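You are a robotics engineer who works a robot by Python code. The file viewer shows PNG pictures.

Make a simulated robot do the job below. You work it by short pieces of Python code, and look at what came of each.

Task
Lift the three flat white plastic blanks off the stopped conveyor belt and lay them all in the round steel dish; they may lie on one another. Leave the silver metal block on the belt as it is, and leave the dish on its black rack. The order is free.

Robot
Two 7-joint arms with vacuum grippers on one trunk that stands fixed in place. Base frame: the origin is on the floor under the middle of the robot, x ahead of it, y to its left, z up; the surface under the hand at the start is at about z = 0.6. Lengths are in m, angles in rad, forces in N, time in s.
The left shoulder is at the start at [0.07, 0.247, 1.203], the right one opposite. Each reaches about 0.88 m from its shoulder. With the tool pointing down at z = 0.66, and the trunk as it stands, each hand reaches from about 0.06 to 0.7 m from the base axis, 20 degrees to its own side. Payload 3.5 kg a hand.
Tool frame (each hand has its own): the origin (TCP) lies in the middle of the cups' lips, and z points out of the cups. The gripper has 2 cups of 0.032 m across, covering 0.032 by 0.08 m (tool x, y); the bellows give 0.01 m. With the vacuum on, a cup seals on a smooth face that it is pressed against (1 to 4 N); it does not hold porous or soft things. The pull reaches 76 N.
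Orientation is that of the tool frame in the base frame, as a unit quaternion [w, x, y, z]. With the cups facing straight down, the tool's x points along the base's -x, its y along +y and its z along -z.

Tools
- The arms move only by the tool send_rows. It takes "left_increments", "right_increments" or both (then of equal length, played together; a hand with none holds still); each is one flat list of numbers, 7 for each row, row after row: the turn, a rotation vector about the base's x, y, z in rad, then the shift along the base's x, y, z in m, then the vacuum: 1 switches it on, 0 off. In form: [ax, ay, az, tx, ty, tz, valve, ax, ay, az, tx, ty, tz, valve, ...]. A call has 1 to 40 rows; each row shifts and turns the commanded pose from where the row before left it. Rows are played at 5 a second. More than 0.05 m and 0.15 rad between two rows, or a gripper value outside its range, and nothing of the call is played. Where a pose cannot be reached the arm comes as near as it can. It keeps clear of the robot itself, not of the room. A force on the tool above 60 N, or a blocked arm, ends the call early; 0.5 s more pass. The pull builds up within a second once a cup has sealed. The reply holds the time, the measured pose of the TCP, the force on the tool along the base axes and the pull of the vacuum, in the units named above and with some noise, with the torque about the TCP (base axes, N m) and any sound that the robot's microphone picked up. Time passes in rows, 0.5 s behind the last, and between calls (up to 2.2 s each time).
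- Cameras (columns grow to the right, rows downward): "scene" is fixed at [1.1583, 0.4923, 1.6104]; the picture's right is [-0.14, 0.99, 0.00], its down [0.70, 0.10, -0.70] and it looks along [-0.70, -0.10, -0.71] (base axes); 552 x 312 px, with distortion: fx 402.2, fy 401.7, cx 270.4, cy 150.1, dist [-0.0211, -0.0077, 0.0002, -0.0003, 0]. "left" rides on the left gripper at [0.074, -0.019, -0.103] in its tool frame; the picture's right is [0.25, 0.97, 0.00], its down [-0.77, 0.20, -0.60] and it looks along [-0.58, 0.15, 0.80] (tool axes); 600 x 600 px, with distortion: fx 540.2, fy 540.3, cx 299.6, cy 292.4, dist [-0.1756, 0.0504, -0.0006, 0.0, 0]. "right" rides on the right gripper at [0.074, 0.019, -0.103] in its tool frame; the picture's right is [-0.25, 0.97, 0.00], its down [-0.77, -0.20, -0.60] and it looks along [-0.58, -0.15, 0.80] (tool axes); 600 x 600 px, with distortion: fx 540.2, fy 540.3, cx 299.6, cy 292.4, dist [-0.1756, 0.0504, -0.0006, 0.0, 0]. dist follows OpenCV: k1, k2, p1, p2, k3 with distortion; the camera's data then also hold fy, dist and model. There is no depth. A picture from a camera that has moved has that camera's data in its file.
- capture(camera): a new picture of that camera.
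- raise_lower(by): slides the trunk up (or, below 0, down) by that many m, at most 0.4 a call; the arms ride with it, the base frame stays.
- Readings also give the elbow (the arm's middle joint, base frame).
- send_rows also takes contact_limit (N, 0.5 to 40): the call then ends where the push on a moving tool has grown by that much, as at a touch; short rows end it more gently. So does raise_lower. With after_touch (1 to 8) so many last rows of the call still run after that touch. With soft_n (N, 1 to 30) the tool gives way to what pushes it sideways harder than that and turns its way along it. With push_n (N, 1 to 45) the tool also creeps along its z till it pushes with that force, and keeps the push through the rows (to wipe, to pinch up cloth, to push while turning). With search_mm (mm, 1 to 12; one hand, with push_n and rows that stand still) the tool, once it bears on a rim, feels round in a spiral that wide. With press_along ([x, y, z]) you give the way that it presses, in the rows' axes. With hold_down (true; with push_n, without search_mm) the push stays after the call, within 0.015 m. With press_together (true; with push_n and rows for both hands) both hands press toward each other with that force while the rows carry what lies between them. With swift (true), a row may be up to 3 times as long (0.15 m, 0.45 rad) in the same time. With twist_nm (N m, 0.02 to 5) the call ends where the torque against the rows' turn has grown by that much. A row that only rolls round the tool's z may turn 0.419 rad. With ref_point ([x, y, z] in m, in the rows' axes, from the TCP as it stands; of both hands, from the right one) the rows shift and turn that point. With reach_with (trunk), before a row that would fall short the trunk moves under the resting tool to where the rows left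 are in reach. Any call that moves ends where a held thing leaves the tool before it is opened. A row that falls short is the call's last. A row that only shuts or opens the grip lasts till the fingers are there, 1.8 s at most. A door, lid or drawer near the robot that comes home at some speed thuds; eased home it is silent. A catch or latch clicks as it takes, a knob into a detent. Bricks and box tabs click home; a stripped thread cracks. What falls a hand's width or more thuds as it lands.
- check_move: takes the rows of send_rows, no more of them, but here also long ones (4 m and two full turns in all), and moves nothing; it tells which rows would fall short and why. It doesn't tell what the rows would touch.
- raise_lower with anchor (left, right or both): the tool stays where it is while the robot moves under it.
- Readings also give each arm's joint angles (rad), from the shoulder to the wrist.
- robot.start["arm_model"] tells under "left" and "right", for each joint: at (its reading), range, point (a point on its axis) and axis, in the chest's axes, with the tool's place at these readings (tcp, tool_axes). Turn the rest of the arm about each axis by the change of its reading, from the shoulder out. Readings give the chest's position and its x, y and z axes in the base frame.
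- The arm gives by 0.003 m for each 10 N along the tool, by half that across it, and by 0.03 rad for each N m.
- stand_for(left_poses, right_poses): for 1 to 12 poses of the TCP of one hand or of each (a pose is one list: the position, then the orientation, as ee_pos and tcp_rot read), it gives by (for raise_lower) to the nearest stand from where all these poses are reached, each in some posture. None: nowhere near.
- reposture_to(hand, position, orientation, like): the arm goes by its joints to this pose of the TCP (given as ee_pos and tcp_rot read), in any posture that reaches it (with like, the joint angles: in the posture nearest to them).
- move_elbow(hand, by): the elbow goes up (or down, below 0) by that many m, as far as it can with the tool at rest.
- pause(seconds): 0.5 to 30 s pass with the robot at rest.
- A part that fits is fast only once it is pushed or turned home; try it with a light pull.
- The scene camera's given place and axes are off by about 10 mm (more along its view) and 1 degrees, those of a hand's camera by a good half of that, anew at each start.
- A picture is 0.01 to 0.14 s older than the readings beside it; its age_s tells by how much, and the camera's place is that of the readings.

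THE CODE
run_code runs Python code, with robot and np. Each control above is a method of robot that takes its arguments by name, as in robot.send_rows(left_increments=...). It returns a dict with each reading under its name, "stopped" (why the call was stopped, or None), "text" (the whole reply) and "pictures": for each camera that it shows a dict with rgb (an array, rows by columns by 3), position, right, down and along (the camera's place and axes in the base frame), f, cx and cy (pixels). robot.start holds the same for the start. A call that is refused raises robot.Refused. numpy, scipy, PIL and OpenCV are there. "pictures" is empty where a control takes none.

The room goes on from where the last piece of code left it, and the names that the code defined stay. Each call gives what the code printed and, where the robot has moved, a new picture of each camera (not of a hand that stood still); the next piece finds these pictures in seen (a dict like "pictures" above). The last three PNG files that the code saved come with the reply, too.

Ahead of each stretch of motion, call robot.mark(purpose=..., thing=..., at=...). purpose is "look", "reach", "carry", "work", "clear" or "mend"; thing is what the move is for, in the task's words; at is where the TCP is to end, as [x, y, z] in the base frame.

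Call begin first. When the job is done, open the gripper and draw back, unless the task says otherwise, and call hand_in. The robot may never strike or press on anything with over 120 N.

Request:
begin()

```text
The code runs in /workdir/runs/start0.
clock: 0.0
left_ee_pos: [0.4186, 0.4779, 1.1981]
left_tcp_rot: [0.0, 0.0, 1.0, -0.001]
left_force: [0.5, -0.1, 0.6]
left_ft_torque: [0.01, -0.02, 0.01]
left_pull: 0.0
left_joint angles: [2.594, -0.113, -1.121, 1.831, -0.967, -0.902, -0.195]
left_elbow: [0.2696, 0.232, 1.5006]
right_ee_pos: [0.4563, 0.048, 1.1976]
right_tcp_rot: [0.0, 0.0, 1.0, 0.0]
right_force: [0.4, -0.5, 0.4]
right_ft_torque: [-0.04, 0.02, -0.02]
right_pull: 0.1
right_joint angles: [2.456, -0.075, 1.197, 1.501, 1.185, -0.911, 0.016]
right_elbow: [0.3043, -0.1928, 1.4701]
trunk travel left (down, up): [-0.699, 0.141]
chest position: [0.0005, 0.0001, 1.2033]
chest axes: [[1.0, -0.0002, -0.0001], [0.0002, 1.0, -0.0001], [0.0001, 0.0001, 1.0]]
at 0 s; pictures: scene, right, left
```

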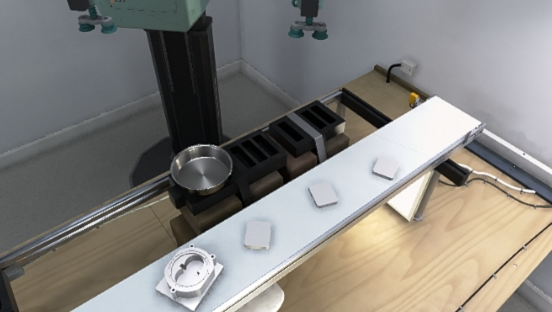

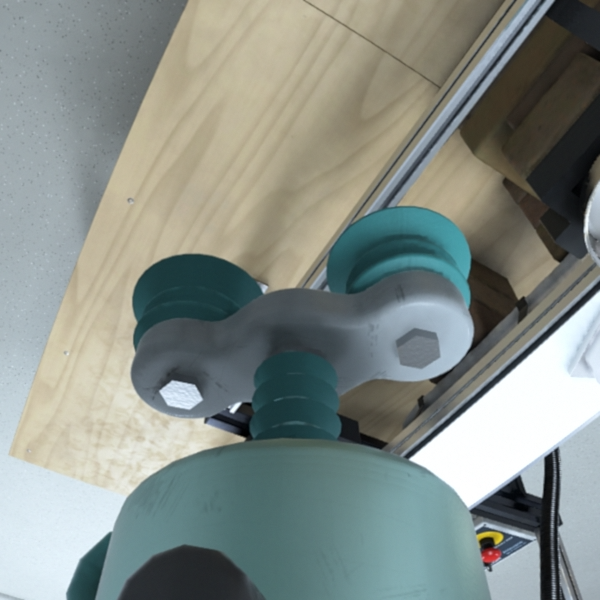

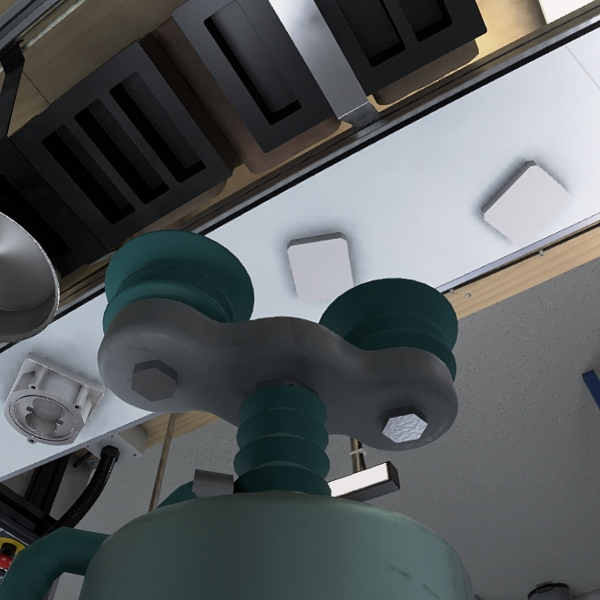

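```python
import cv2, json
from PIL import Image
S=robot.start
print(S.keys())
for k,p in S['pictures'].items():
    print(k,{a:(b if a!='rgb' else b.shape) for a,b in p.items()})
print(S['arm_model'])
im=S['pictures']['scene']['rgb']
Image.fromarray(im).resize((1656,936),Image.LANCZOS).save('scene.png')
Image.fromarray(S['pictures']['left']['rgb']).resize((1200,1200),Image.LANCZOS).save('left.png')
```

```text
dict_keys(['stopped', 'text', 'clock', 'left_ee_pos', 'left_tcp_rot', 'left_force', 'left_ft_torque', 'left_pull', 'left_joint angles', 'left_elbow', 'right_ee_pos', 'right_tcp_rot', 'right_force', 'right_ft_torque', 'right_pull', 'right_joint angles', 'right_elbow', 'trunk travel left (down, up)', 'chest position', 'chest axes', 'pictures', 'arm_model'])
scene {'position': array([1.1583, 0.4923, 1.6104]), 'right': array([-0.1443,  0.9895,  0.    ]), 'down': array([ 0.7033,  0.1026, -0.7035]), 'along': array([-0.6961, -0.1015, -0.7107]), 'f': 402.2, 'cx': 270.4, 'cy': 150.1, 'fy': 401.7, 'dist': array([-0.0211, -0.0077,  0.0002, -0.0003,  0.    ]), 'model': 'radial', 'age_s': 0.047, 'rgb': (312, 552, 3)}
right {'position': array([0.3824, 0.0666, 1.2996]), 'right': array([2.525e-01, 9.676e-01, 4.000e-04]), 'down': array([ 0.7713, -0.2015,  0.6037]), 'along': array([ 0.5842, -0.1521, -0.7972]), 'f': 540.2, 'cx': 299.6, 'cy': 292.4, 'fy': 540.3, 'dist': array([-0.1756,  0.0504, -0.0006,  0.    ,  0.    ]), 'model': 'radial', 'age_s': 0.021, 'rgb': (600, 600, 3)}
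left {'position': array([0.3437, 0.4612, 1.3   ]), 'right': array([-0.2533,  0.9674,  0.001 ]), 'down': array([0.7711, 0.2013, 0.6041]), 'along': array([ 0.5842,  0.1538, -0.7969]), 'f': 540.2, 'cx': 299.6, 'cy': 292.4, 'fy': 540.3, 'dist': array([-0.1756,  0.0504, -0.0006,  0.    ,  0.    ]), 'model': 'radial', 'age_s': 0.031, 'rgb': (600, 600, 3)}
{'left': {'at': [2.59408, -0.11397, -1.1212, 1.83068, -0.96709, -0.90146, -0.1953], 'range': [[-1.15192, 2.96706], [-0.40143, 2.56563], [-2.56563, 2.56563], [0.03491, 2.51327], [-1.46608, 1.46608], [-2.00713, 2.00713], [-3.00197, 3.00197]], 'point': [[0.0698, 0.174, 0.0001], [0.0698, 0.2465, 0.0001], [0.1253, 0.2343, 0.091], [0.2678, 0.2337, 0.2989], [0.3577, 0.4663, 0.2331], [0.4175, 0.4781, 0.1849], [0.4175, 0.4782, 0.1299]], 'axis': [[0.0, -1.0, -0.0001], [-0.8539, -0.0001, 0.5204], [-0.5171, 0.1139, -0.8483], [-0.7433, 0.4318, 0.511], [0.6088, 0.1198, 0.7843], [0.1937, -0.9811, -0.0005], [0.0001, -0.0004, 1.0]], 'slides': [False, False, False, False, False, False, False], 'tcp': [0.4175, 0.4782, -0.0051], 'tool_axes': [[-1.0, 0.0003, 0.0001], [0.0003, 1.0, 0.0004], [-0.0001, 0.0004, -1.0]]}, 'right': {'at': [2.45568, -0.07487, 1.1966, 1.50029, 1.1856, -0.91054, 0.01536], 'range': [[-1.15192, 2.96706], [-0.40143, 2.56563], [-2.56563, 2.56563], [0.03491, 2.51327], [-1.46608, 1.46608], [-2.00713, 2.00713], [-3.00197, 3.00197]], 'point': [[0.0698, -0.1744, 0.0001], [0.0698, -0.2469, 0.0], [0.1375, -0.2389, 0.0828], [0.3029, -0.1914, 0.2669], [0.3943, 0.0474, 0.2325], [0.4557, 0.0483, 0.1849], [0.4557, 0.0483, 0.1299]], 'axis': [[0.0, -1.0, -0.0001], [0.7739, 0.0001, -0.6333], [0.6315, 0.0747, 0.7718], [-0.7377, 0.3644, 0.5684], [-0.6131, -0.0091, -0.7899], [0.0152, -0.9999, -0.0003], [0.0001, 0.0003, -1.0]], 'slides': [False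, False, False, False, False, False, False], 'tcp': [0.4557, 0.0484, -0.0051], 'tool_axes': [[-1.0, 0.0002, -0.0001], [0.0002, 1.0, 0.0003], [0.0001, 0.0003, -1.0]]}}
at 0 s; pictures: scene.png, left.png
```

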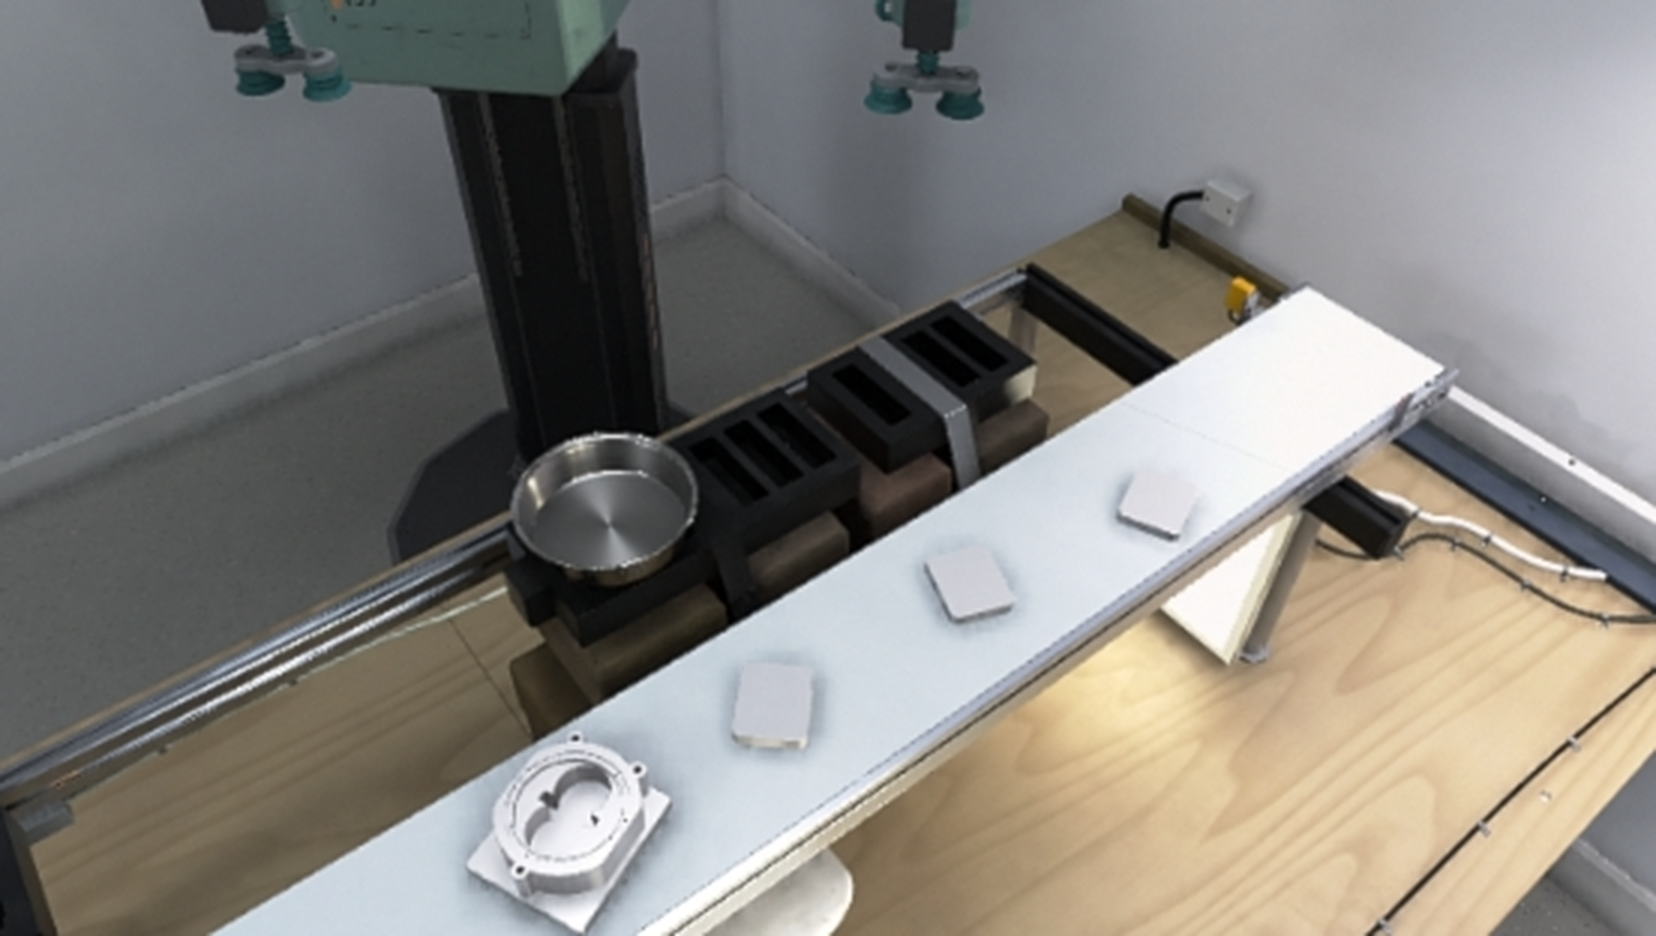

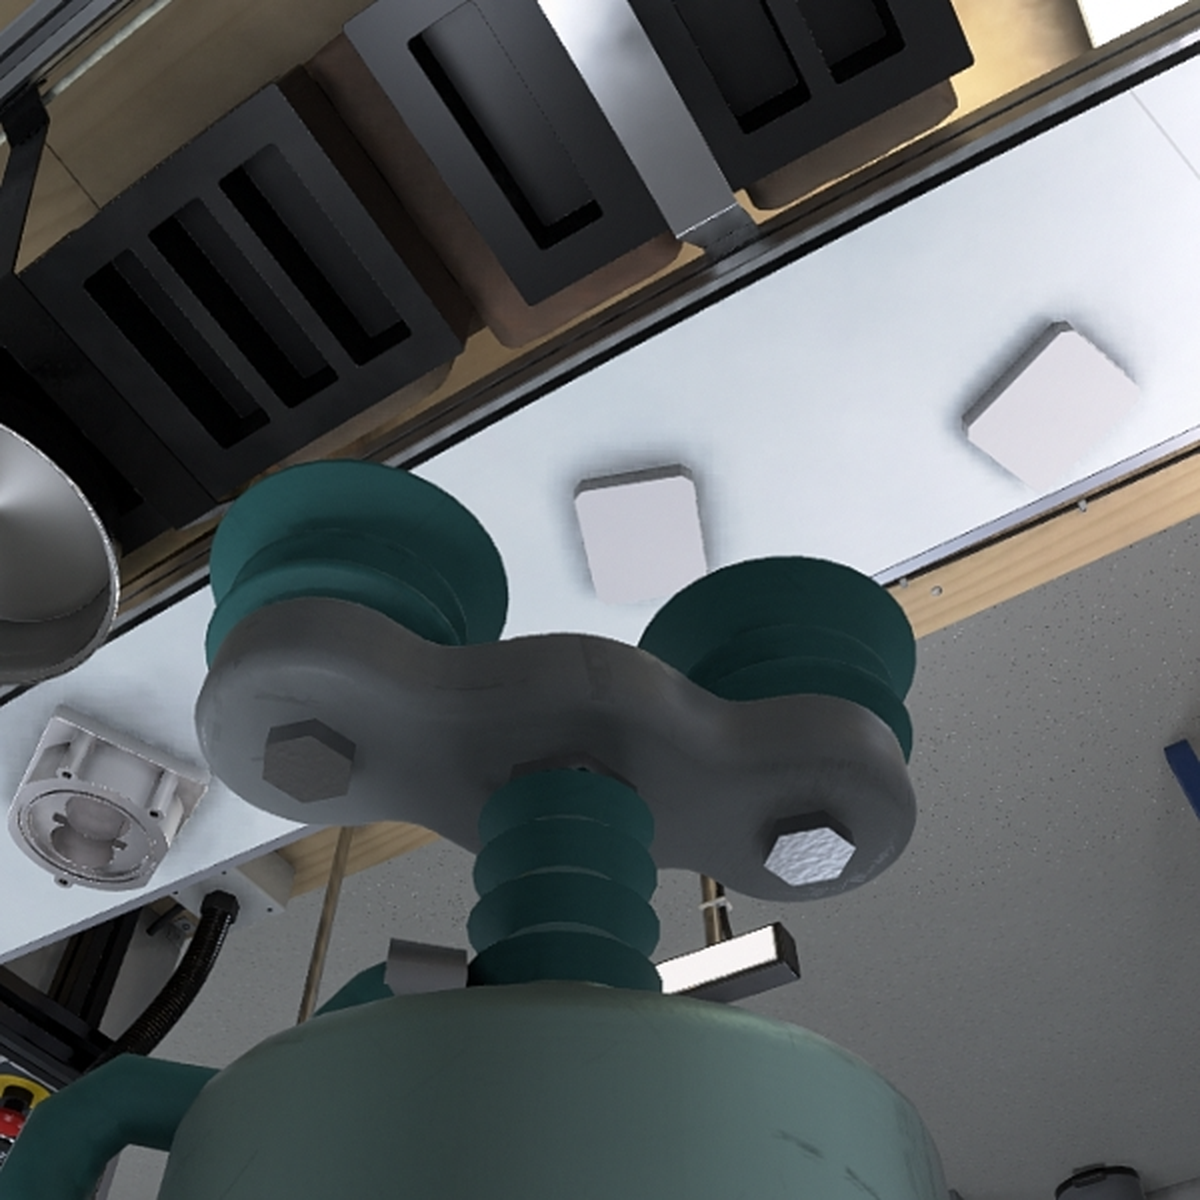

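```python
def K(p): return np.array([[p['f'],0,p['cx']],[0,p.get('fy',p['f']),p['cy']],[0,0,1.]])
def Rm(p): return np.stack([p['right'],p['down'],p['along']],1)
def ray(p,uv):
    n=cv2.undistortPointsIter(np.array(uv,float).reshape(-1,1,2),K(p),np.array(p['dist'],float),None,None,(3,100,1e-10)).reshape(-1,2)
    d=np.c_[n,np.ones(len(n))]@Rm(p).T
    return d/np.linalg.norm(d,axis=1,keepdims=True)
def onz(p,uv,z):
    d=ray(p,uv); return p['position']+d*((z-p['position'][2])/d[:,2])[:,None]
def proj(p,X):
    c=(np.array(X,float).reshape(-1,3)-p['position'])@Rm(p)
    return cv2.projectPoints(c,np.zeros(3),np.zeros(3),K(p),np.array(p['dist'],float))[0].reshape(-1,2)
def tri(obs):
    A=np.zeros((3,3));b=np.zeros(3);L=[]
    for p,uv in obs:
        d=ray(p,uv)[0];M=np.eye(3)-np.outer(d,d);A+=M;b+=M@p['position'];L.append((M,p['position']))
    X=np.linalg.solve(A,b)
    return X,[round(float(np.linalg.norm(M@(X-o))),4) for M,o in L]
def crop(p,box,s,name,gamma=1,pts=None):
    im=p['rgb'] if isinstance(p,dict) else p
    x0,y0,x1,y1=box
    c=im[y0:y1,x0:x1].astype(np.float32)
    c=cv2.resize(c,None,fx=s,fy=s,interpolation=cv2.INTER_CUBIC)
    c=(255*(np.clip(c,0,255)/255)**gamma).astype(np.uint8).copy()
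    st=10 if (x1-x0)<160 else (20 if (x1-x0)<350 else 50)
    for x in range((x0//st+1)*st,x1,st):
        X=int((x-x0+.5)*s);cv2.line(c,(X,0),(X,8),(255,0,0),1);cv2.putText(c,str(x),(X-12,20),0,.4,(255,0,0),1)
    for y in range((y0//st+1)*st,y1,st):
        Y=int((y-y0+.5)*s);cv2.line(c,(0,Y),(8,Y),(255,0,0),1);cv2.putText(c,str(y),(10,Y+4),0,.4,(255,0,0),1)
    if pts is not None:
        for u,v in pts: cv2.circle(c,(int((u-x0+.5)*s),int((v-y0+.5)*s)),2,(255,0,0),-1)
    if name: Image.fromarray(c).save(name)
    return c
def avg(cam,n=6):
    ps=[robot.capture(camera=cam)['pictures'][cam] for i in range(n)]
    p=dict(ps[-1]);p['rgb']=np.mean([q['rgb'].astype(float) for q in ps],0)
    for k in ['position','right','down','along']: p[k]=np.mean([q[k] for q in ps],0)
    return p
sc0=avg('scene');l0=avg('left');r0=avg('right',3)
crop(sc0,(290,140,420,220),10,'a.png',2)
crop(sc0,(145,130,290,312),6,'b.png')
crop(l0,(270,140,590,320),4,'c.png',2)
```

```text
at 0 s; pictures: a.png, b.png, c.png
```

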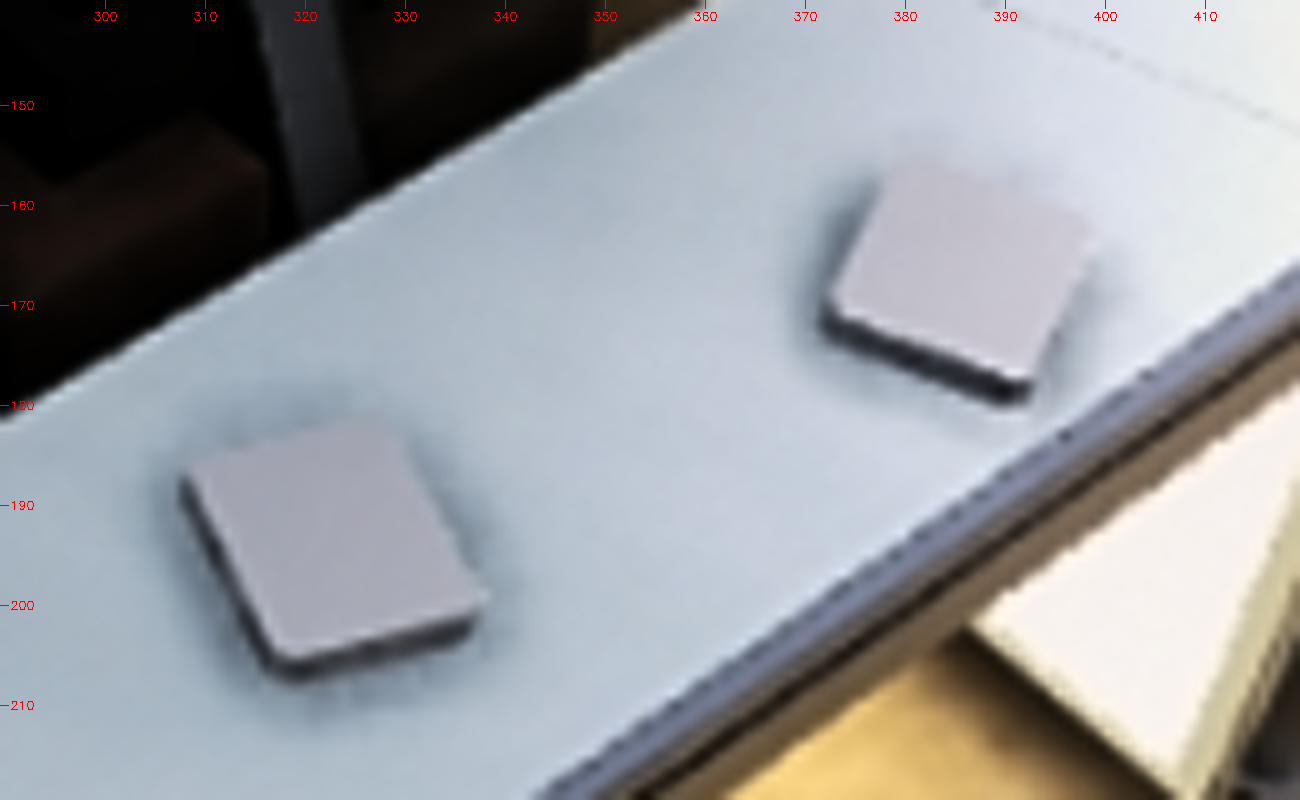

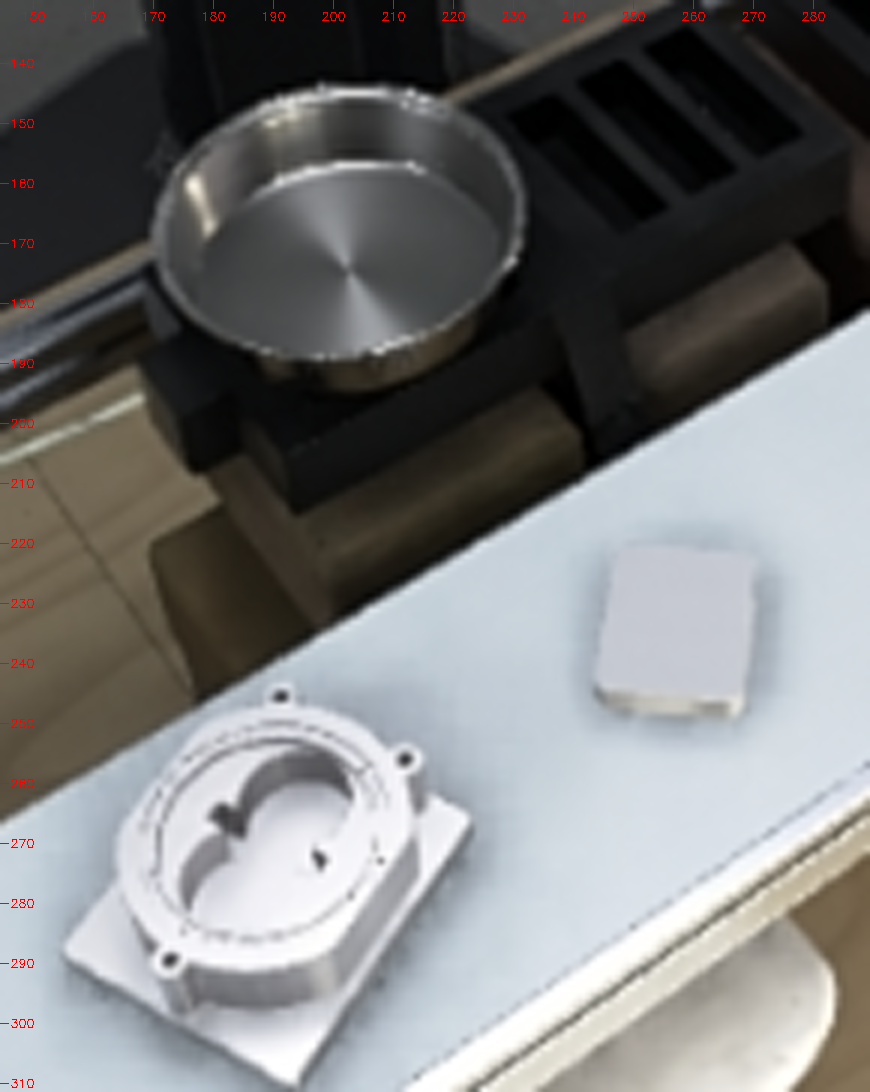

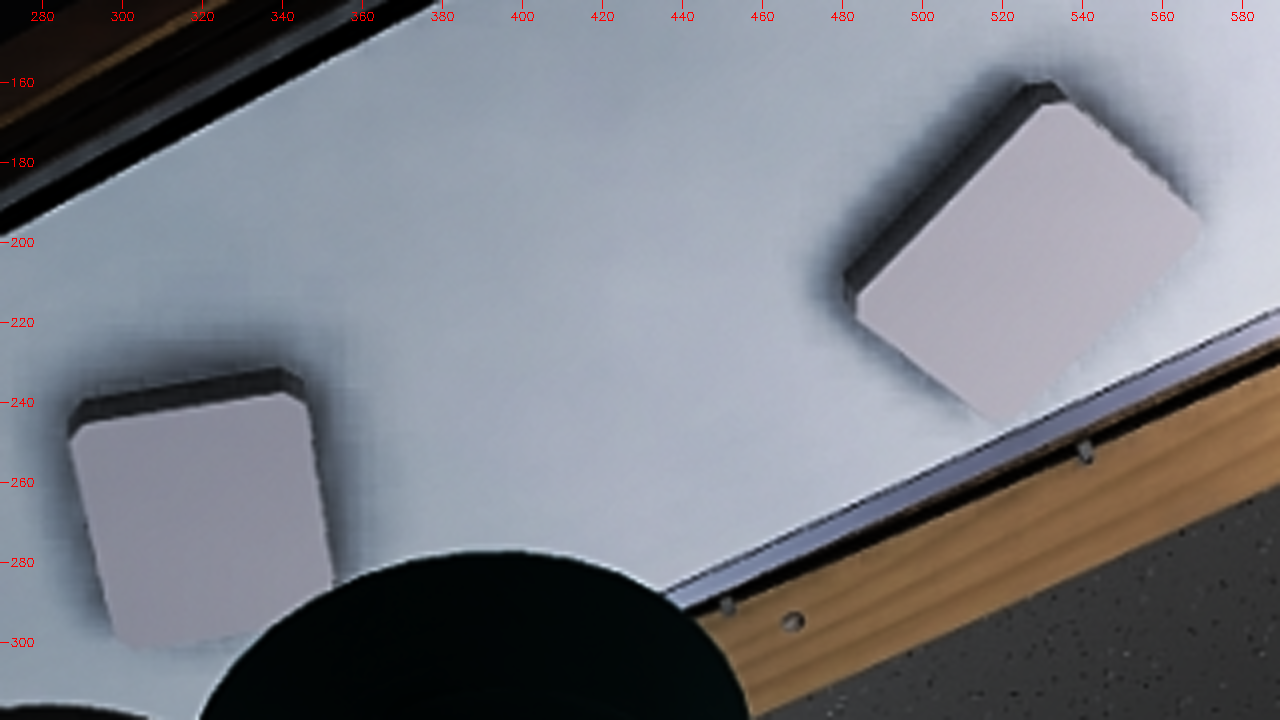

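```python
def un(pts,box,s): return np.array(pts,float)/s+np.array(box[:2])-.5
# virtual sharp corners; order: (-x,-y),(-x,+y),(+x,+y),(+x,-y)
sB=un([(183,468),(385,410),(493,606),(277,663)],(290,140),10)
lB=un([(66,426),(303,389),(340,623),(118,657)],(270,140),4)
sC=un([(893,152),(1102,212),(1026,384),(826,308)],(290,140),10)
lC=un([(1055,90),(1212,220),(1005,434),(846,308)],(270,140),4)
for n,s,l in (('B',sB,lB),('C',sC,lC)):
    P=[]
    for a,b in zip(s,l):
        X,e=tri([(sc0,a),(l0,b)]);print(n,X.round(4),e);P.append(X)
    P=np.array(P);print(P.mean(0),np.linalg.norm(P-np.roll(P,1,0),axis=1))
crop(l0,(0,190,130,460),4,'a.png')
crop(l0,(0,0,500,280),2.5,'b.png',.5)
crop(sc0,(160,90,360,230),6,'c.png',.5)
```

```text
B [0.5796 0.5018 0.9188] [0.0097, 0.0097]
B [0.557  0.5457 0.9213] [0.0101, 0.0101]
B [0.6105 0.5709 0.9235] [0.0101, 0.0101]
B [0.6328 0.5263 0.9228] [0.0103, 0.0103]
[0.59496476 0.53616601 0.92157734] [0.05877864 0.04941636 0.05925565 0.049913  ]
C [0.4545 0.6634 0.9222] [0.0116, 0.0116]
C [0.4693 0.7094 0.9238] [0.0101, 0.0101]
C [0.5265 0.6896 0.9242] [0.0116, 0.0116]
C [0.5093 0.6451 0.9223] [0.0107, 0.0107]
[0.48990184 0.67687458 0.92312908] [0.05775005 0.04841148 0.06055097 0.04780306]
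at 0 s; pictures: a.png, b.png, c.png
```

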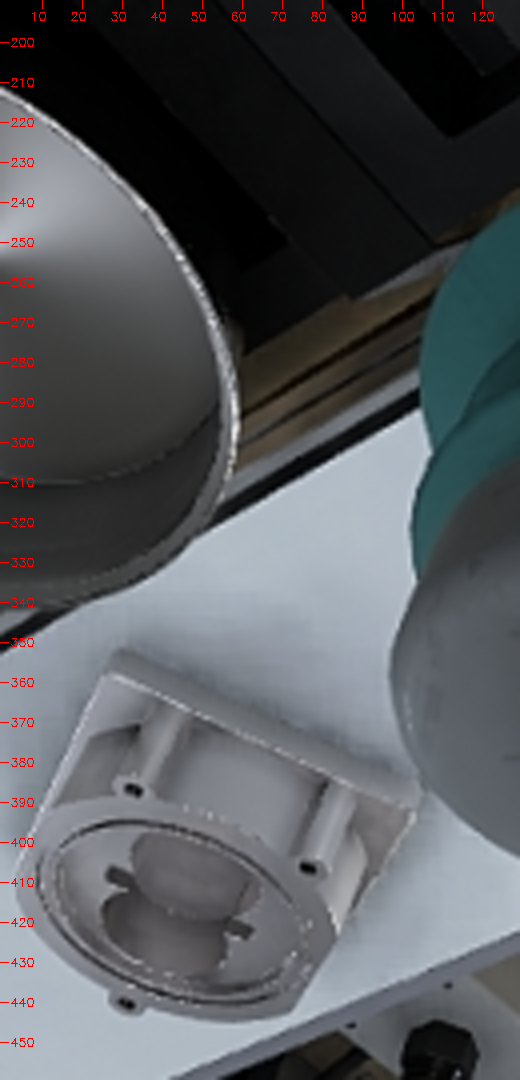

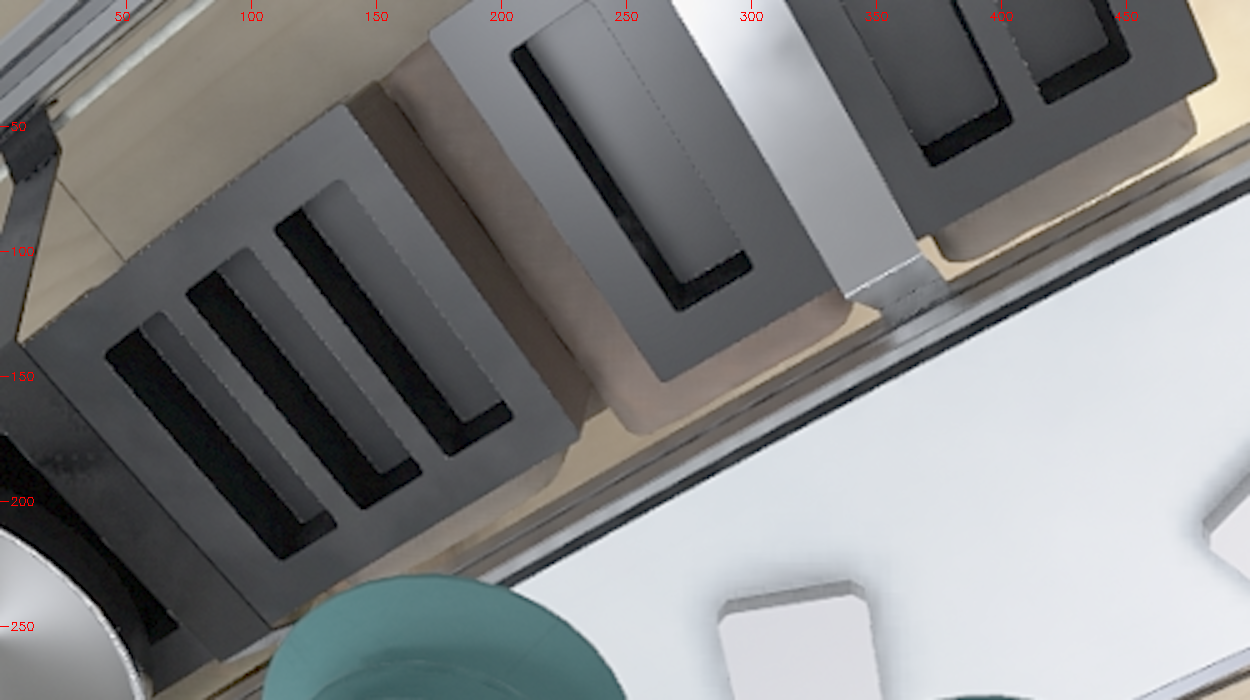

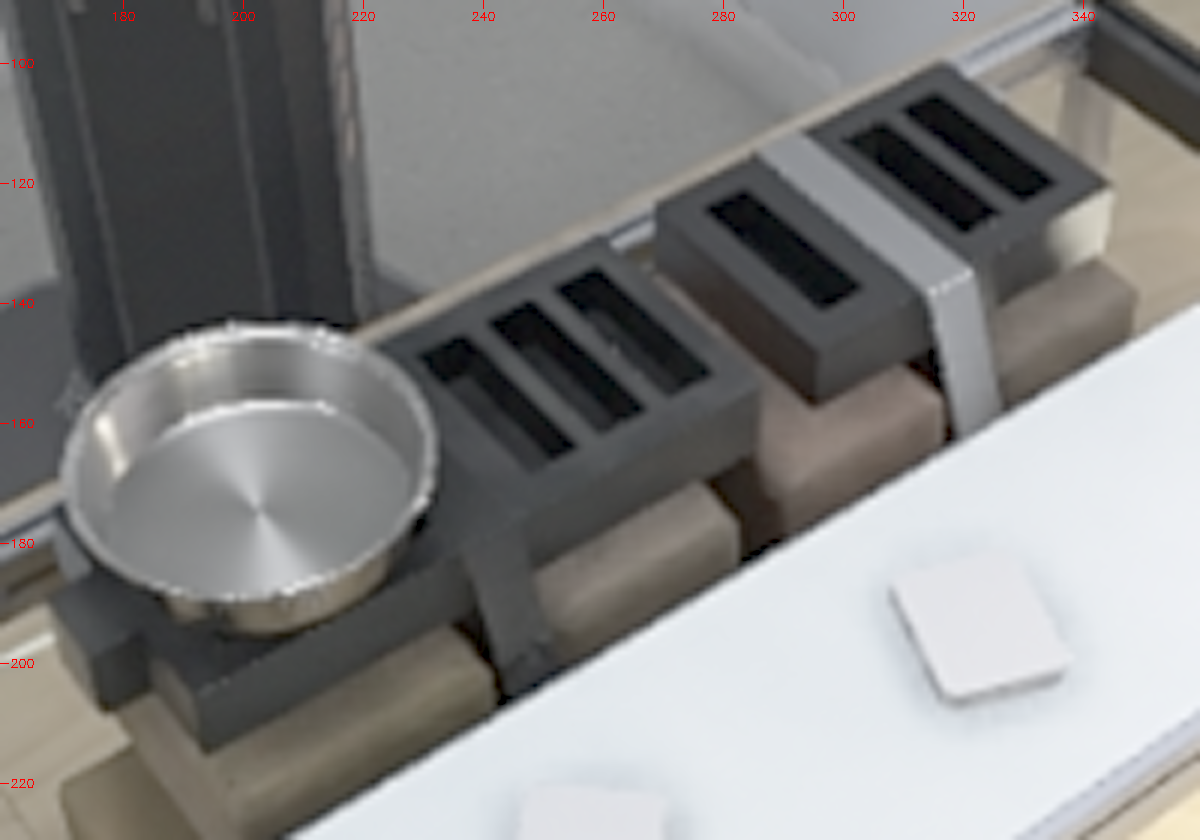

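```python
a=crop(sc0,(65,0,125,45),10,None);b=crop(sc0,(278,0,338,45),10,None)
Image.fromarray(np.hstack([a,b])).save('a.png')
crop(l0,(85,215,475,470),3.4,'b.png',.6)
crop(r0,(440,0,600,420),2.6,'c.png',.8)
for h in ('left','right'):
    t=np.array(S[h+'_ee_pos']);print(h,proj(sc0,[t+[0,-.024,0],t+[0,.024,0]]))
t=np.array(S['left_ee_pos']);print(proj(l0,[t+[0,-.024,0],t+[0,.024,0]]))
print(robot.capture(camera='left').keys())
```

```text
left [[304.37300865  34.51042573]
 [328.18273408  36.29213344]]
right [[ 95.94591244  29.19058861]
 [117.75772592  30.71644393]]
[[186.50024837 269.56748836]
 [382.79784677 310.39013625]]
dict_keys(['stopped', 'text', 'taken', 'pictures'])
at 0 s; pictures: a.png, b.png, c.png
```

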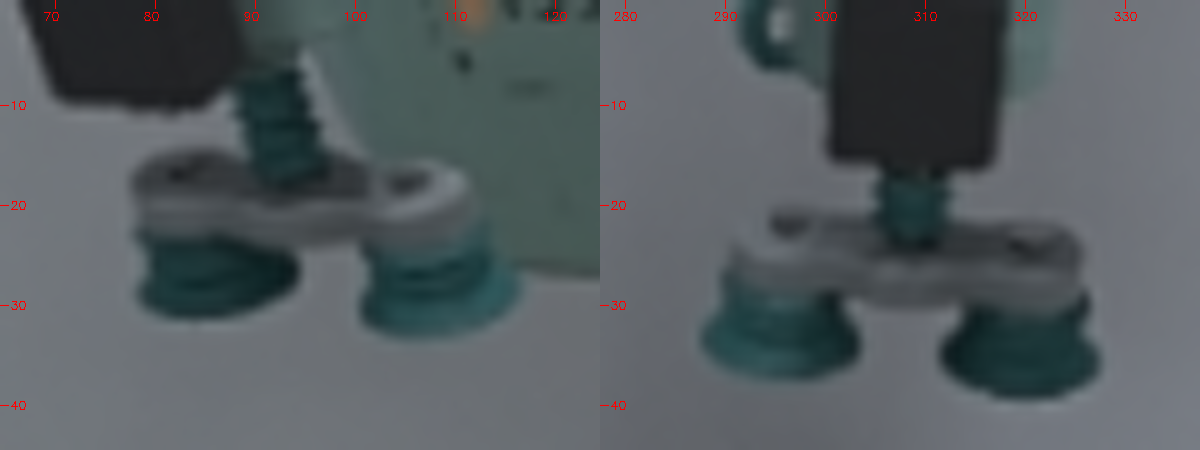

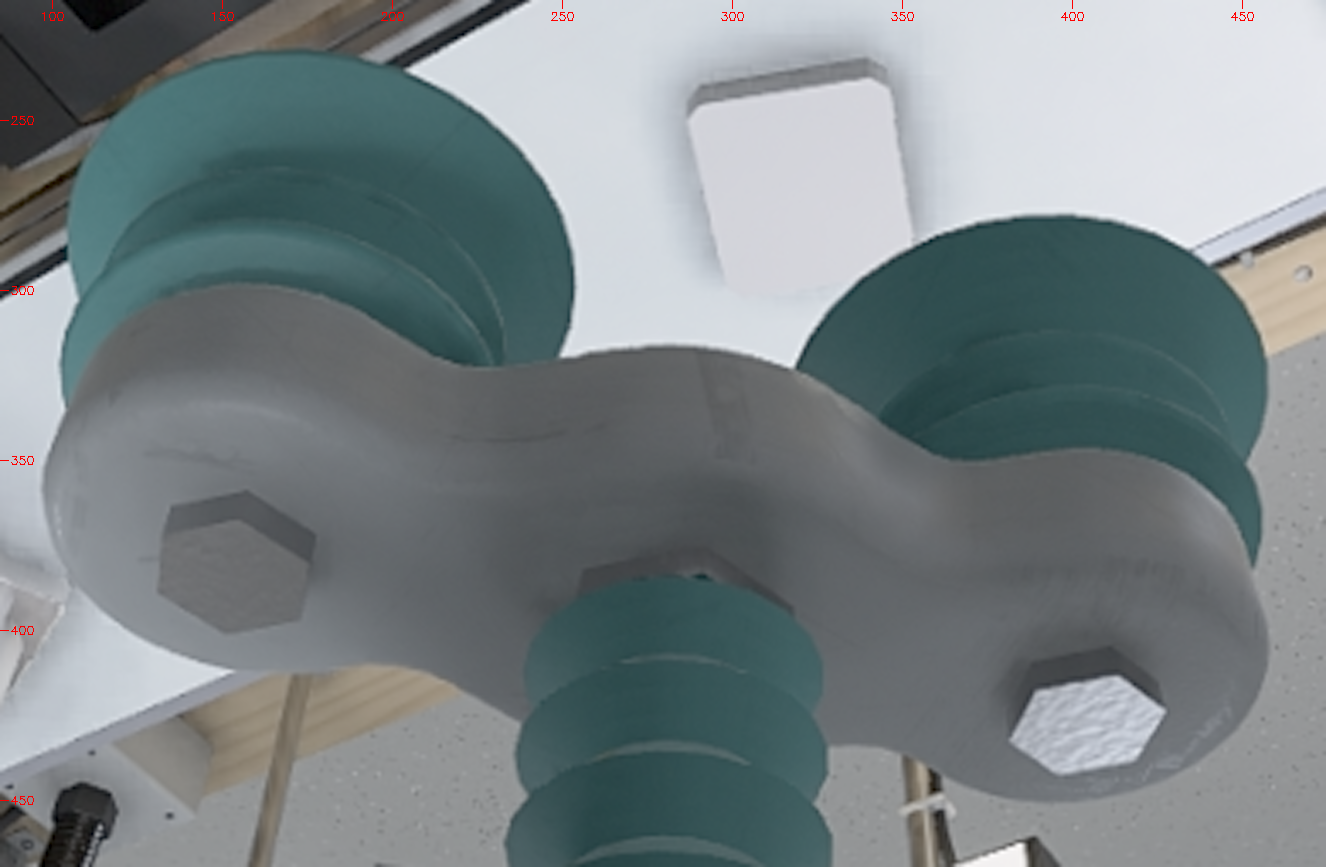

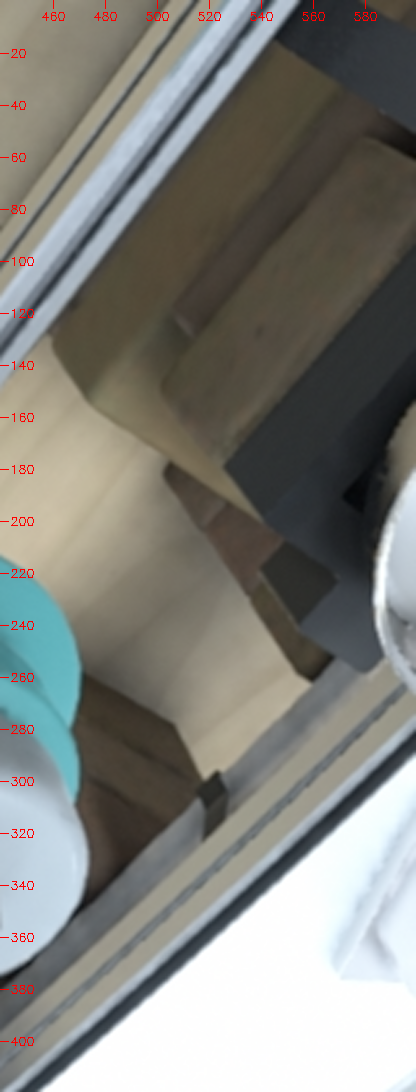

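```python
from scipy.optimize import least_squares
from scipy.spatial.transform import Rotation as Rot
def q2R(q): return Rot.from_quat([q[1],q[2],q[3],q[0]]).as_matrix()
def R2q(R):
    q=Rot.from_matrix(R).as_quat();return [q[3],q[0],q[1],q[2]]
def corr(p,d):
    R=Rm(p);U,_,V=np.linalg.svd(R);R=U@V
    q=dict(p);q['position']=p['position']+R@d[:3];R2=R@Rot.from_rotvec(d[3:6]).as_matrix()
    q['right'],q['down'],q['along']=R2.T;return q
lip1=un([(68,240),(76,180),(105,127),(160,84),(225,57),(290,49),(360,56),(420,77),(480,118),(530,172),(565,230),(575,285),(569,335)],(85,215),3.4)
lip2=un([(803,360),(835,310),(880,268),(940,235),(1000,218),(1060,214),(1120,222),(1180,245),(1230,285),(1260,335),(1268,380),(1262,425)],(85,215),3.4)
tl=np.array(S['left_ee_pos']);tr=np.array(S['right_ee_pos'])
cups_s=[(tr+[0,-.024,0],(86.3,26.9)),(tr+[0,.024,0],(108.5,28.6)),(tl+[0,-.024,0],(295.5,32.8)),(tl+[0,.024,0],(319.4,34.7))]
pairs=list(zip(sB,lB))+list(zip(sC,lC))
# block holes, plate corner
pairs+=list(zip(un([(281,696),(405,759),(170,960),(472,820)],(145,130),6),un([(133,790),(309,868),(127,1004),(418,812)],(0,190),4)))
# rack slots
pairs+=list(zip(un([(705,208),(822,311),(862,289),(817,354),(1112,186),(967,237),(1002,213),(1022,202),(1057,181),(553,287),(671,397),(713,373),(488,321),(603,434),(646,409),(416,358),(578,449),(929,289),(972,266)],(160,90),6),
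   un([(510,53),(680,312),(753,268),(664,382),(1217,78),(932,168),(1014,121),(1047,105),(1131,60),(274,229),(450,458),(514,417),(186,293),(364,510),(423,470),(105,355),(337,523),(846,297),(920,256)],(0,0),2.5)))
X0=np.array([tri([(sc0,a),(l0,b)])[0] for a,b in pairs])
def res(x):
    s=corr(sc0,x[:6]);l=corr(l0,x[6:12]);X=x[12:].reshape(-1,3)
    r=[x[:3]/[.007,.007,.012],x[3:6]/.012,x[6:9]/[.004,.004,.007],x[9:12]/.007]
    r.append(((proj(s,X)-[a for a,b in pairs])/.5).ravel());r.append(((proj(l,X)-[b for a,b in pairs])/.8).ravel())
    r.append(((proj(s,[a for a,b in cups_s])-[b for a,b in cups_s])/.5).ravel())
    for lip,o in ((lip1,-.024),(lip2,.024)):
        r.append((np.linalg.norm(onz(l,lip,tl[2])-(tl+[0,o,0]),axis=1)-.016)/.0004)
    r.append((X[:8,2]-X[:8,2].mean())/.0005)
    return np.concatenate(r)
f=least_squares(res,np.r_[np.zeros(12),X0.ravel()],loss='soft_l1',x_scale=.01)
np.set_printoptions(precision=4,suppress=True,linewidth=160)
print(f.cost,f.x[:6],f.x[6:12]);C=np.linalg.inv(f.jac.T@f.jac);print(np.sqrt(np.diag(C))[:18])
X=f.x[12:].reshape(-1,3);print(X);print(f.fun.round(1))
ds,dl=f.x[:6],f.x[6:12];sc=corr(sc0,ds);lc=corr(l0,dl)
zt=X[:8,2].mean()
sA=un([(615,540),(760,549),(746,702),(592,690)],(145,130),6)
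for n,s in (('A',sA),('B',sB),('C',sC)):
    P=onz(sc,s,zt);e=np.roll(P,-1,0)-P;print(n,P.mean(0),np.linalg.norm(e,axis=1),np.degrees(np.arctan2(e[:,1],e[:,0])))
```

```text
14.348531460954138 [ 0.0049  0.004  -0.001   0.0004  0.0155  0.0006] [ 0.0002 -0.0046  0.0082  0.0063 -0.0013  0.0042]
[0.004  0.0053 0.0025 0.0064 0.0042 0.0024 0.0004 0.0008 0.0005 0.0073 0.0028 0.0036 0.0022 0.0011 0.0022 0.0021 0.0011 0.0021]
[[0.5757 0.5107 0.9124]
 [0.5546 0.5552 0.9126]
 [0.609  0.5806 0.9128]
 [0.6303 0.5355 0.9128]
 [0.4529 0.676  0.9126]
 [0.4686 0.7224 0.9126]
 [0.5262 0.7028 0.9128]
 [0.5082 0.6564 0.9126]
 [0.7772 0.302  0.9397]
 [0.7936 0.3462 0.9398]
 [0.8674 0.2939 0.9405]
 [0.7967 0.3665 0.9124]
 [0.4123 0.4197 0.9413]
 [0.4673 0.4748 0.9416]
 [0.4511 0.4906 0.9407]
 [0.4889 0.4751 0.9388]
 [0.3725 0.5897 0.9406]
 [0.4141 0.5282 0.9406]
 [0.3972 0.544  0.9411]
 [0.391  0.5505 0.9424]
 [0.3747 0.5666 0.9424]
 [0.4691 0.3661 0.9418]
 [0.524  0.4211 0.9426]
 [0.5078 0.4366 0.9415]
 [0.4918 0.3433 0.9417]
 [0.5466 0.3983 0.9423]
 [0.5303 0.4135 0.9411]
 [0.5154 0.32   0.9406]
 [0.5539 0.3903 0.9404]
 [0.4514 0.516  0.9444]
 [0.4358 0.5315 0.9446]]
[ 0.7  0.6 -0.1  0.   1.3  0.1  0.1 -1.2  1.2  0.9 -0.2  0.6 -0.4 -1.6 -0.4 -0.1 -0.2  1.   0.4  0.6  0.6 -1.  -1.2  0.2  1.2  0.2 -0.3 -0.3 -0.3 -0.1  0.
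  0.  -0.3 -0.1  0.6  0.1 -0.9 -0.1  0.3  0.   1.1  0.   0.4  0.   0.5 -0.1 -1.3  0.1  0.4 -0.  -0.8  0.1  0.7 -0.1 -0.2 -0.1 -0.3 -0.1  0.7  0.1 -0.7 -0.2
 -0.1 -0.   0.7  0.1  0.   0.   0.2  0.   0.  -0.  -0.8  0.1  0.2  0.6  0.2  0.1  0.2 -0.4 -0.2 -0.4 -0.3  0.1  0.5  0.2 -0.5 -0.4  0.2  0.2  0.2  0.  -0.
 -0.   0.3  0.  -0.5 -0.   0.3  0.  -0.1 -0.  -0.3 -0.1 -0.2 -0.  -0.2 -0.   0.3  0.1 -0.1 -0.   0.3  0.1 -0.2 -0.   0.1  0.   0.1  0.  -0.3 -0.   0.3  0.
  0.1  0.  -0.3 -0.  -0.  -0.  -0.1 -0.  -0.  -0.   0.3  0.1  0.2  0.1 -0.2 -0.1  0.2  0.3 -0.2  0.2  0.5  0.1 -0.1 -0.5 -0.2  0.   0.3  0.3 -0.4 -0.6  0.4
  0.9  1.5  0.4  0.2  0.3  0.5  0.4  0.2 -0.1 -0.3 -0.5 -0.3  0.   0.6 -0.5 -0.1  0.4  0.3 -0.2 -0.1  0.3 -0.2]
A [0.7138 0.4188 0.9127] [0.0503 0.0605 0.0509 0.0598] [  93.8093    3.2238  -87.0529 -177.2952]
B [0.5925 0.5457 0.9127] [0.0502 0.0586 0.0508 0.0565] [ 117.9668   25.4836  -64.3574 -155.1963]
C [0.4894 0.6893 0.9127] [0.0505 0.0621 0.0479 0.0569] [  74.9044  -21.1345 -111.0871  161.149 ]
at 0 s; pictures: none, as the robot has not moved
```

```python
rim_s=un([(154,240),(168,185),(205,140),(260,105),(320,89),(380,88),(440,101),(490,132),(520,175),(525,220),(510,265),(470,310),(420,339),(360,357),(300,357),(240,343),(190,312),(162,275)],(145,130),6)
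rim_l=un([(2,89),(50,117),(100,160),(150,212),(190,270),(220,335),(236,400),(234,455),(215,510),(185,552),(140,585),(80,606)],(0,190),4)
flo_s=un([(205,245),(230,210),(280,180),(340,164),(410,165),(460,188),(498,228)],(145,130),6)
flo_l=un([(3,479),(60,483),(120,474),(170,452),(212,410)],(0,190),4)
cen_s=un([(350,272)],(145,130),6)
def rd(x):
    r=[]
    for p,u in((sc,rim_s),(lc,rim_l)): r.append(np.linalg.norm(onz(p,u,x[2])[:,:2]-x[:2],axis=1)-x[3])
    for p,u in((sc,flo_s),(lc,flo_l)): r.append(np.linalg.norm(onz(p,u,x[4])[:,:2]-x[:2],axis=1)-x[5])
    r.append(2*(onz(sc,cen_s,x[4])[0,:2]-x[:2]))
    return np.concatenate(r)
g=least_squares(rd,[.58,.3,.98,.07,.945,.055]);print(g.x,g.fun)
dish=g.x
# thickness
for t,b in (((88,424),(84,400)),((286,393),(283,369)),((856,300),(844,273))):
    T=onz(lc,un([t],(270,140),4),zt)[0];d=ray(lc,un([b],(270,140),4))[0]
    s=np.linalg.norm(T[:2]-lc['position'][:2])/np.linalg.norm(d[:2]);print(zt-(lc['position']+s*d)[2])
for n,s in (('B',lB),('C',lC)):
    P=onz(lc,s,zt);e=np.roll(P,-1,0)-P;print(n,P.mean(0),np.linalg.norm(e,axis=1),np.degrees(np.arctan2(e[:,1],e[:,0])))
print(onz(sc,[(435,96),(482,123)],.905))
```

```text
[0.6124 0.284  0.9835 0.0646 0.9535 0.0554] [-0.0001 -0.0002  0.      0.0008  0.0003 -0.0004 -0.0001 -0.0003  0.0001  0.0001  0.0004  0.0005  0.0004  0.0007 -0.0004 -0.0007 -0.0008 -0.0003  0.0006
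  0.0009  0.0002  0.     -0.0003 -0.0005 -0.0003 -0.0004 -0.0005 -0.0001  0.0002  0.0005  0.0001  0.0008 -0.0005 -0.0009  0.0003 -0.0004  0.0006  0.001
  0.0005 -0.0001 -0.0004 -0.001   0.0003  0.0001]
0.009459466682916196
0.00963664819637422
0.01086026785380767
B [0.5925 0.5455 0.9127] [0.0491 0.0607 0.0497 0.0612] [ 114.7875   24.9853  -64.7068 -155.5399]
C [0.489  0.6894 0.9127] [0.0485 0.0608 0.0507 0.0587] [  70.9796  -17.7916 -111.4043  160.165 ]
[[0.1841 0.8517 0.905 ]
 [0.2865 0.9602 0.905 ]]
at 0 s; pictures: none, as the robot has not moved
```

```python
from scipy.interpolate import BSpline
R0=np.diag([-1.,1,-1])
def Ry(deg): return Rot.from_euler('z',deg,degrees=True).as_matrix()@R0
def tcp_for(c,yaw,off=.023): return np.array(c)-Ry(yaw)[:,1]*off
def path(ctrl,Ra,Rb,valve,vmax=.042,rot_span=(0,1)):
    ctrl=np.array(ctrl,float);k=min(2,len(ctrl)-1);n=len(ctrl)
    t=np.r_[[0]*k,np.linspace(0,1,n-k+1),[1]*k]
    P=BSpline(t,ctrl,k)(np.linspace(0,1,600));s=np.r_[0,np.cumsum(np.linalg.norm(np.diff(P,axis=0),axis=1))]
    rv=Rot.from_matrix(Rb@Ra.T).as_rotvec()
    for N in range(2,41):
        i=np.arange(N)+.5;v=np.sin(np.pi/2*np.minimum(1,np.minimum(i,N-i)/3.));v/=v.sum()
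        u=np.r_[0,np.cumsum(v)];w=np.clip((u-rot_span[0])/(rot_span[1]-rot_span[0]),0,1)
        if v.max()*s[-1]<=vmax and np.diff(w).max()*np.linalg.norm(rv)<=.12: break
    Q=np.stack([np.interp(u*s[-1],s,P[:,j]) for j in range(3)],1)
    return np.c_[np.diff(w)[:,None]*rv,np.diff(Q,axis=0),np.full(N,valve)],Q
def show(r):
    print('stopped',r['stopped'],'| t',r['clock'],'pos',r['left_ee_pos'],'rot',r['left_tcp_rot'],'F',r['left_force'],'T',r['left_ft_torque'],'pull',r['left_pull'],'q',r['left_joint angles'],'elbow',r['left_elbow'])
    for l in r['text'].splitlines():
        if 'sound' in l or 'heard' in l or 'mean' in l: print(l)
def send(rows,**k):
    global last
    last=robot.send_rows(left_increments=[float(x) for x in np.array(rows).ravel()],**k);show(last);return last
last=S
def cur(): return np.array(last['left_ee_pos']),q2R(last['left_tcp_rot'])
blanks={'A':([.7138,.4188,zt],3),'B':([.5925,.5455,zt],25),'C':([.489,.6894,zt],-19.5)}
poses=[list(tcp_for(c,y))+R2q(Ry(y)) for c,y in blanks.values()]+[[.612,.273,z]+R2q(Ry(0)) for z in(.955,1.03)]
print(robot.stand_for(left_poses=[[float(x) for x in p] for p in poses])['text'])
p,R=cur();gB=tcp_for(*blanks['B'])
rows,Q=path([p,gB+[0,0,.15],gB+[0,0,.05]],R,Ry(25),0)
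print(Q);print(robot.check_move(left_increments=rows.ravel().tolist())['text'])
seq=[(gB,25),(gB+[0,0,.1],25),([.612,.273,1.02],0),([.612,.273,.96],0),([.612,.273,1.02],0),(tcp_for(*blanks['A'])+[0,0,.1],3),(tcp_for(*blanks['A']),3),([.612,.273,1.02],0),(tcp_for(*blanks['C'])+[0,0,.1],-19.5),(tcp_for(*blanks['C']),-19.5)]
rr=[];pp,yy=p,0
for a,y in seq: rr+= [0,0,float(np.radians(y-yy))]+list(map(float,np.array(a)-pp))+[0];pp,yy=np.array(a),y
print(robot.check_move(left_increments=rr)['text'])
```

```text
by: None
[[0.4186 0.4779 1.1981]
 [0.4267 0.48   1.1921]
 [0.4485 0.4855 1.1753]
 [0.4775 0.4929 1.1515]
 [0.5065 0.5003 1.1255]
 [0.534  0.5073 1.0978]
 [0.5592 0.5137 1.0678]
 [0.5808 0.5192 1.0351]
 [0.5961 0.5231 1.0003]
 [0.6017 0.5245 0.9729]
 [0.6022 0.5247 0.9627]]
every row is in reach
every row is in reach
at 0 s; pictures: scene
```

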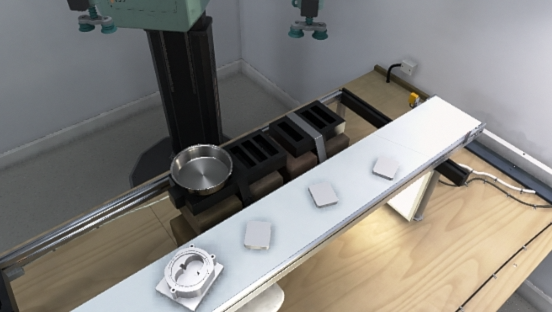

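```python
for ps in poses: print(np.round(ps,3),robot.stand_for(left_poses=[[float(x) for x in ps]])['text'])
for x in (.69,.70,.71,.72,.73,.74):
    a=np.array([x,.396,.908])
    print(x,robot.stand_for(left_poses=[[float(v) for v in list(a)+R2q(Ry(3))]])['text'],'|',robot.check_move(left_increments=[0,0,.05]+list(map(float,a-p))+[0])['text'])
```

```text
[ 0.715  0.396  0.913  0.    -0.026  1.     0.   ] by: None
[ 0.602  0.525  0.913  0.    -0.216  0.976  0.   ] by: -0.1
[0.481 0.668 0.913 0.    0.169 0.986 0.   ] by: -0.1
[0.612 0.273 0.955 0.    0.    1.    0.   ] by: 0.0
[0.612 0.273 1.03  0.    0.    1.    0.   ] by: 0.0
0.69 by: -0.1 | every row is in reach
0.7 by: -0.1 | every row is in reach
0.71 by: -0.1 | every row is in reach
0.72 by: None | every row is in reach
0.73 by: None | every row is in reach
0.74 by: None | every row is in reach
at 0 s; pictures: scene
```

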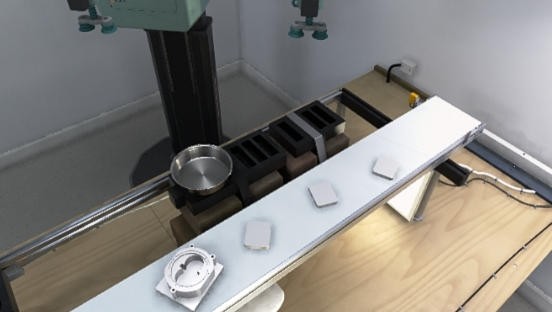

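```python
robot.mark(purpose='reach',thing='middle white plastic blank',at=[float(v) for v in gB])
p,R=cur()
rows,Q=path([p,gB+[0,0,.14],gB+[0,0,.035]],R,Ry(25),0)
r=send(rows);print(r['text']);print(r['pictures'].keys())
```

```text
stopped None | t 2.5 pos [0.6016, 0.526, 0.9476] rot [-0.003, -0.214, 0.977, 0.002] F [1.1, 0.3, -0.6] T [0.01, 0.01, -0.03] pull 0.1 q [1.997, 0.283, -0.609, 1.145, -0.634, -0.775, 0.393] elbow [0.3883, 0.3624, 1.3216]
clock: 2.5
left_ee_pos: [0.6016, 0.526, 0.9476]
left_tcp_rot: [-0.003, -0.214, 0.977, 0.002]
left_force: [1.1, 0.3, -0.6]
left_ft_torque: [0.01, 0.01, -0.03]
left_pull: 0.1
left_joint angles: [1.997, 0.283, -0.609, 1.145, -0.634, -0.775, 0.393]
left_elbow: [0.3883, 0.3624, 1.3216]
right_ee_pos: [0.4566, 0.0482, 1.1975]
right_tcp_rot: [0.0, 0.0, 1.0, 0.0]
right_force: [0.1, 0.0, 0.5]
right_ft_torque: [0.01, -0.02, 0.0]
right_pull: 0.1
right_joint angles: [2.456, -0.075, 1.196, 1.499, 1.185, -0.911, 0.016]
right_elbow: [0.3043, -0.1928, 1.4701]
left joints allow a turn about the tool's z of: [4.014, -4.014]
trunk travel left (down, up): [-0.699, 0.141]
chest position: [0.0005, 0.0001, 1.2033]
chest axes: [[1.0, 0.0, -0.0002], [0.0, 1.0, -0.0002], [0.0002, 0.0002, 1.0]]
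dict_keys([])
at 2 s; pictures: scene, left
```

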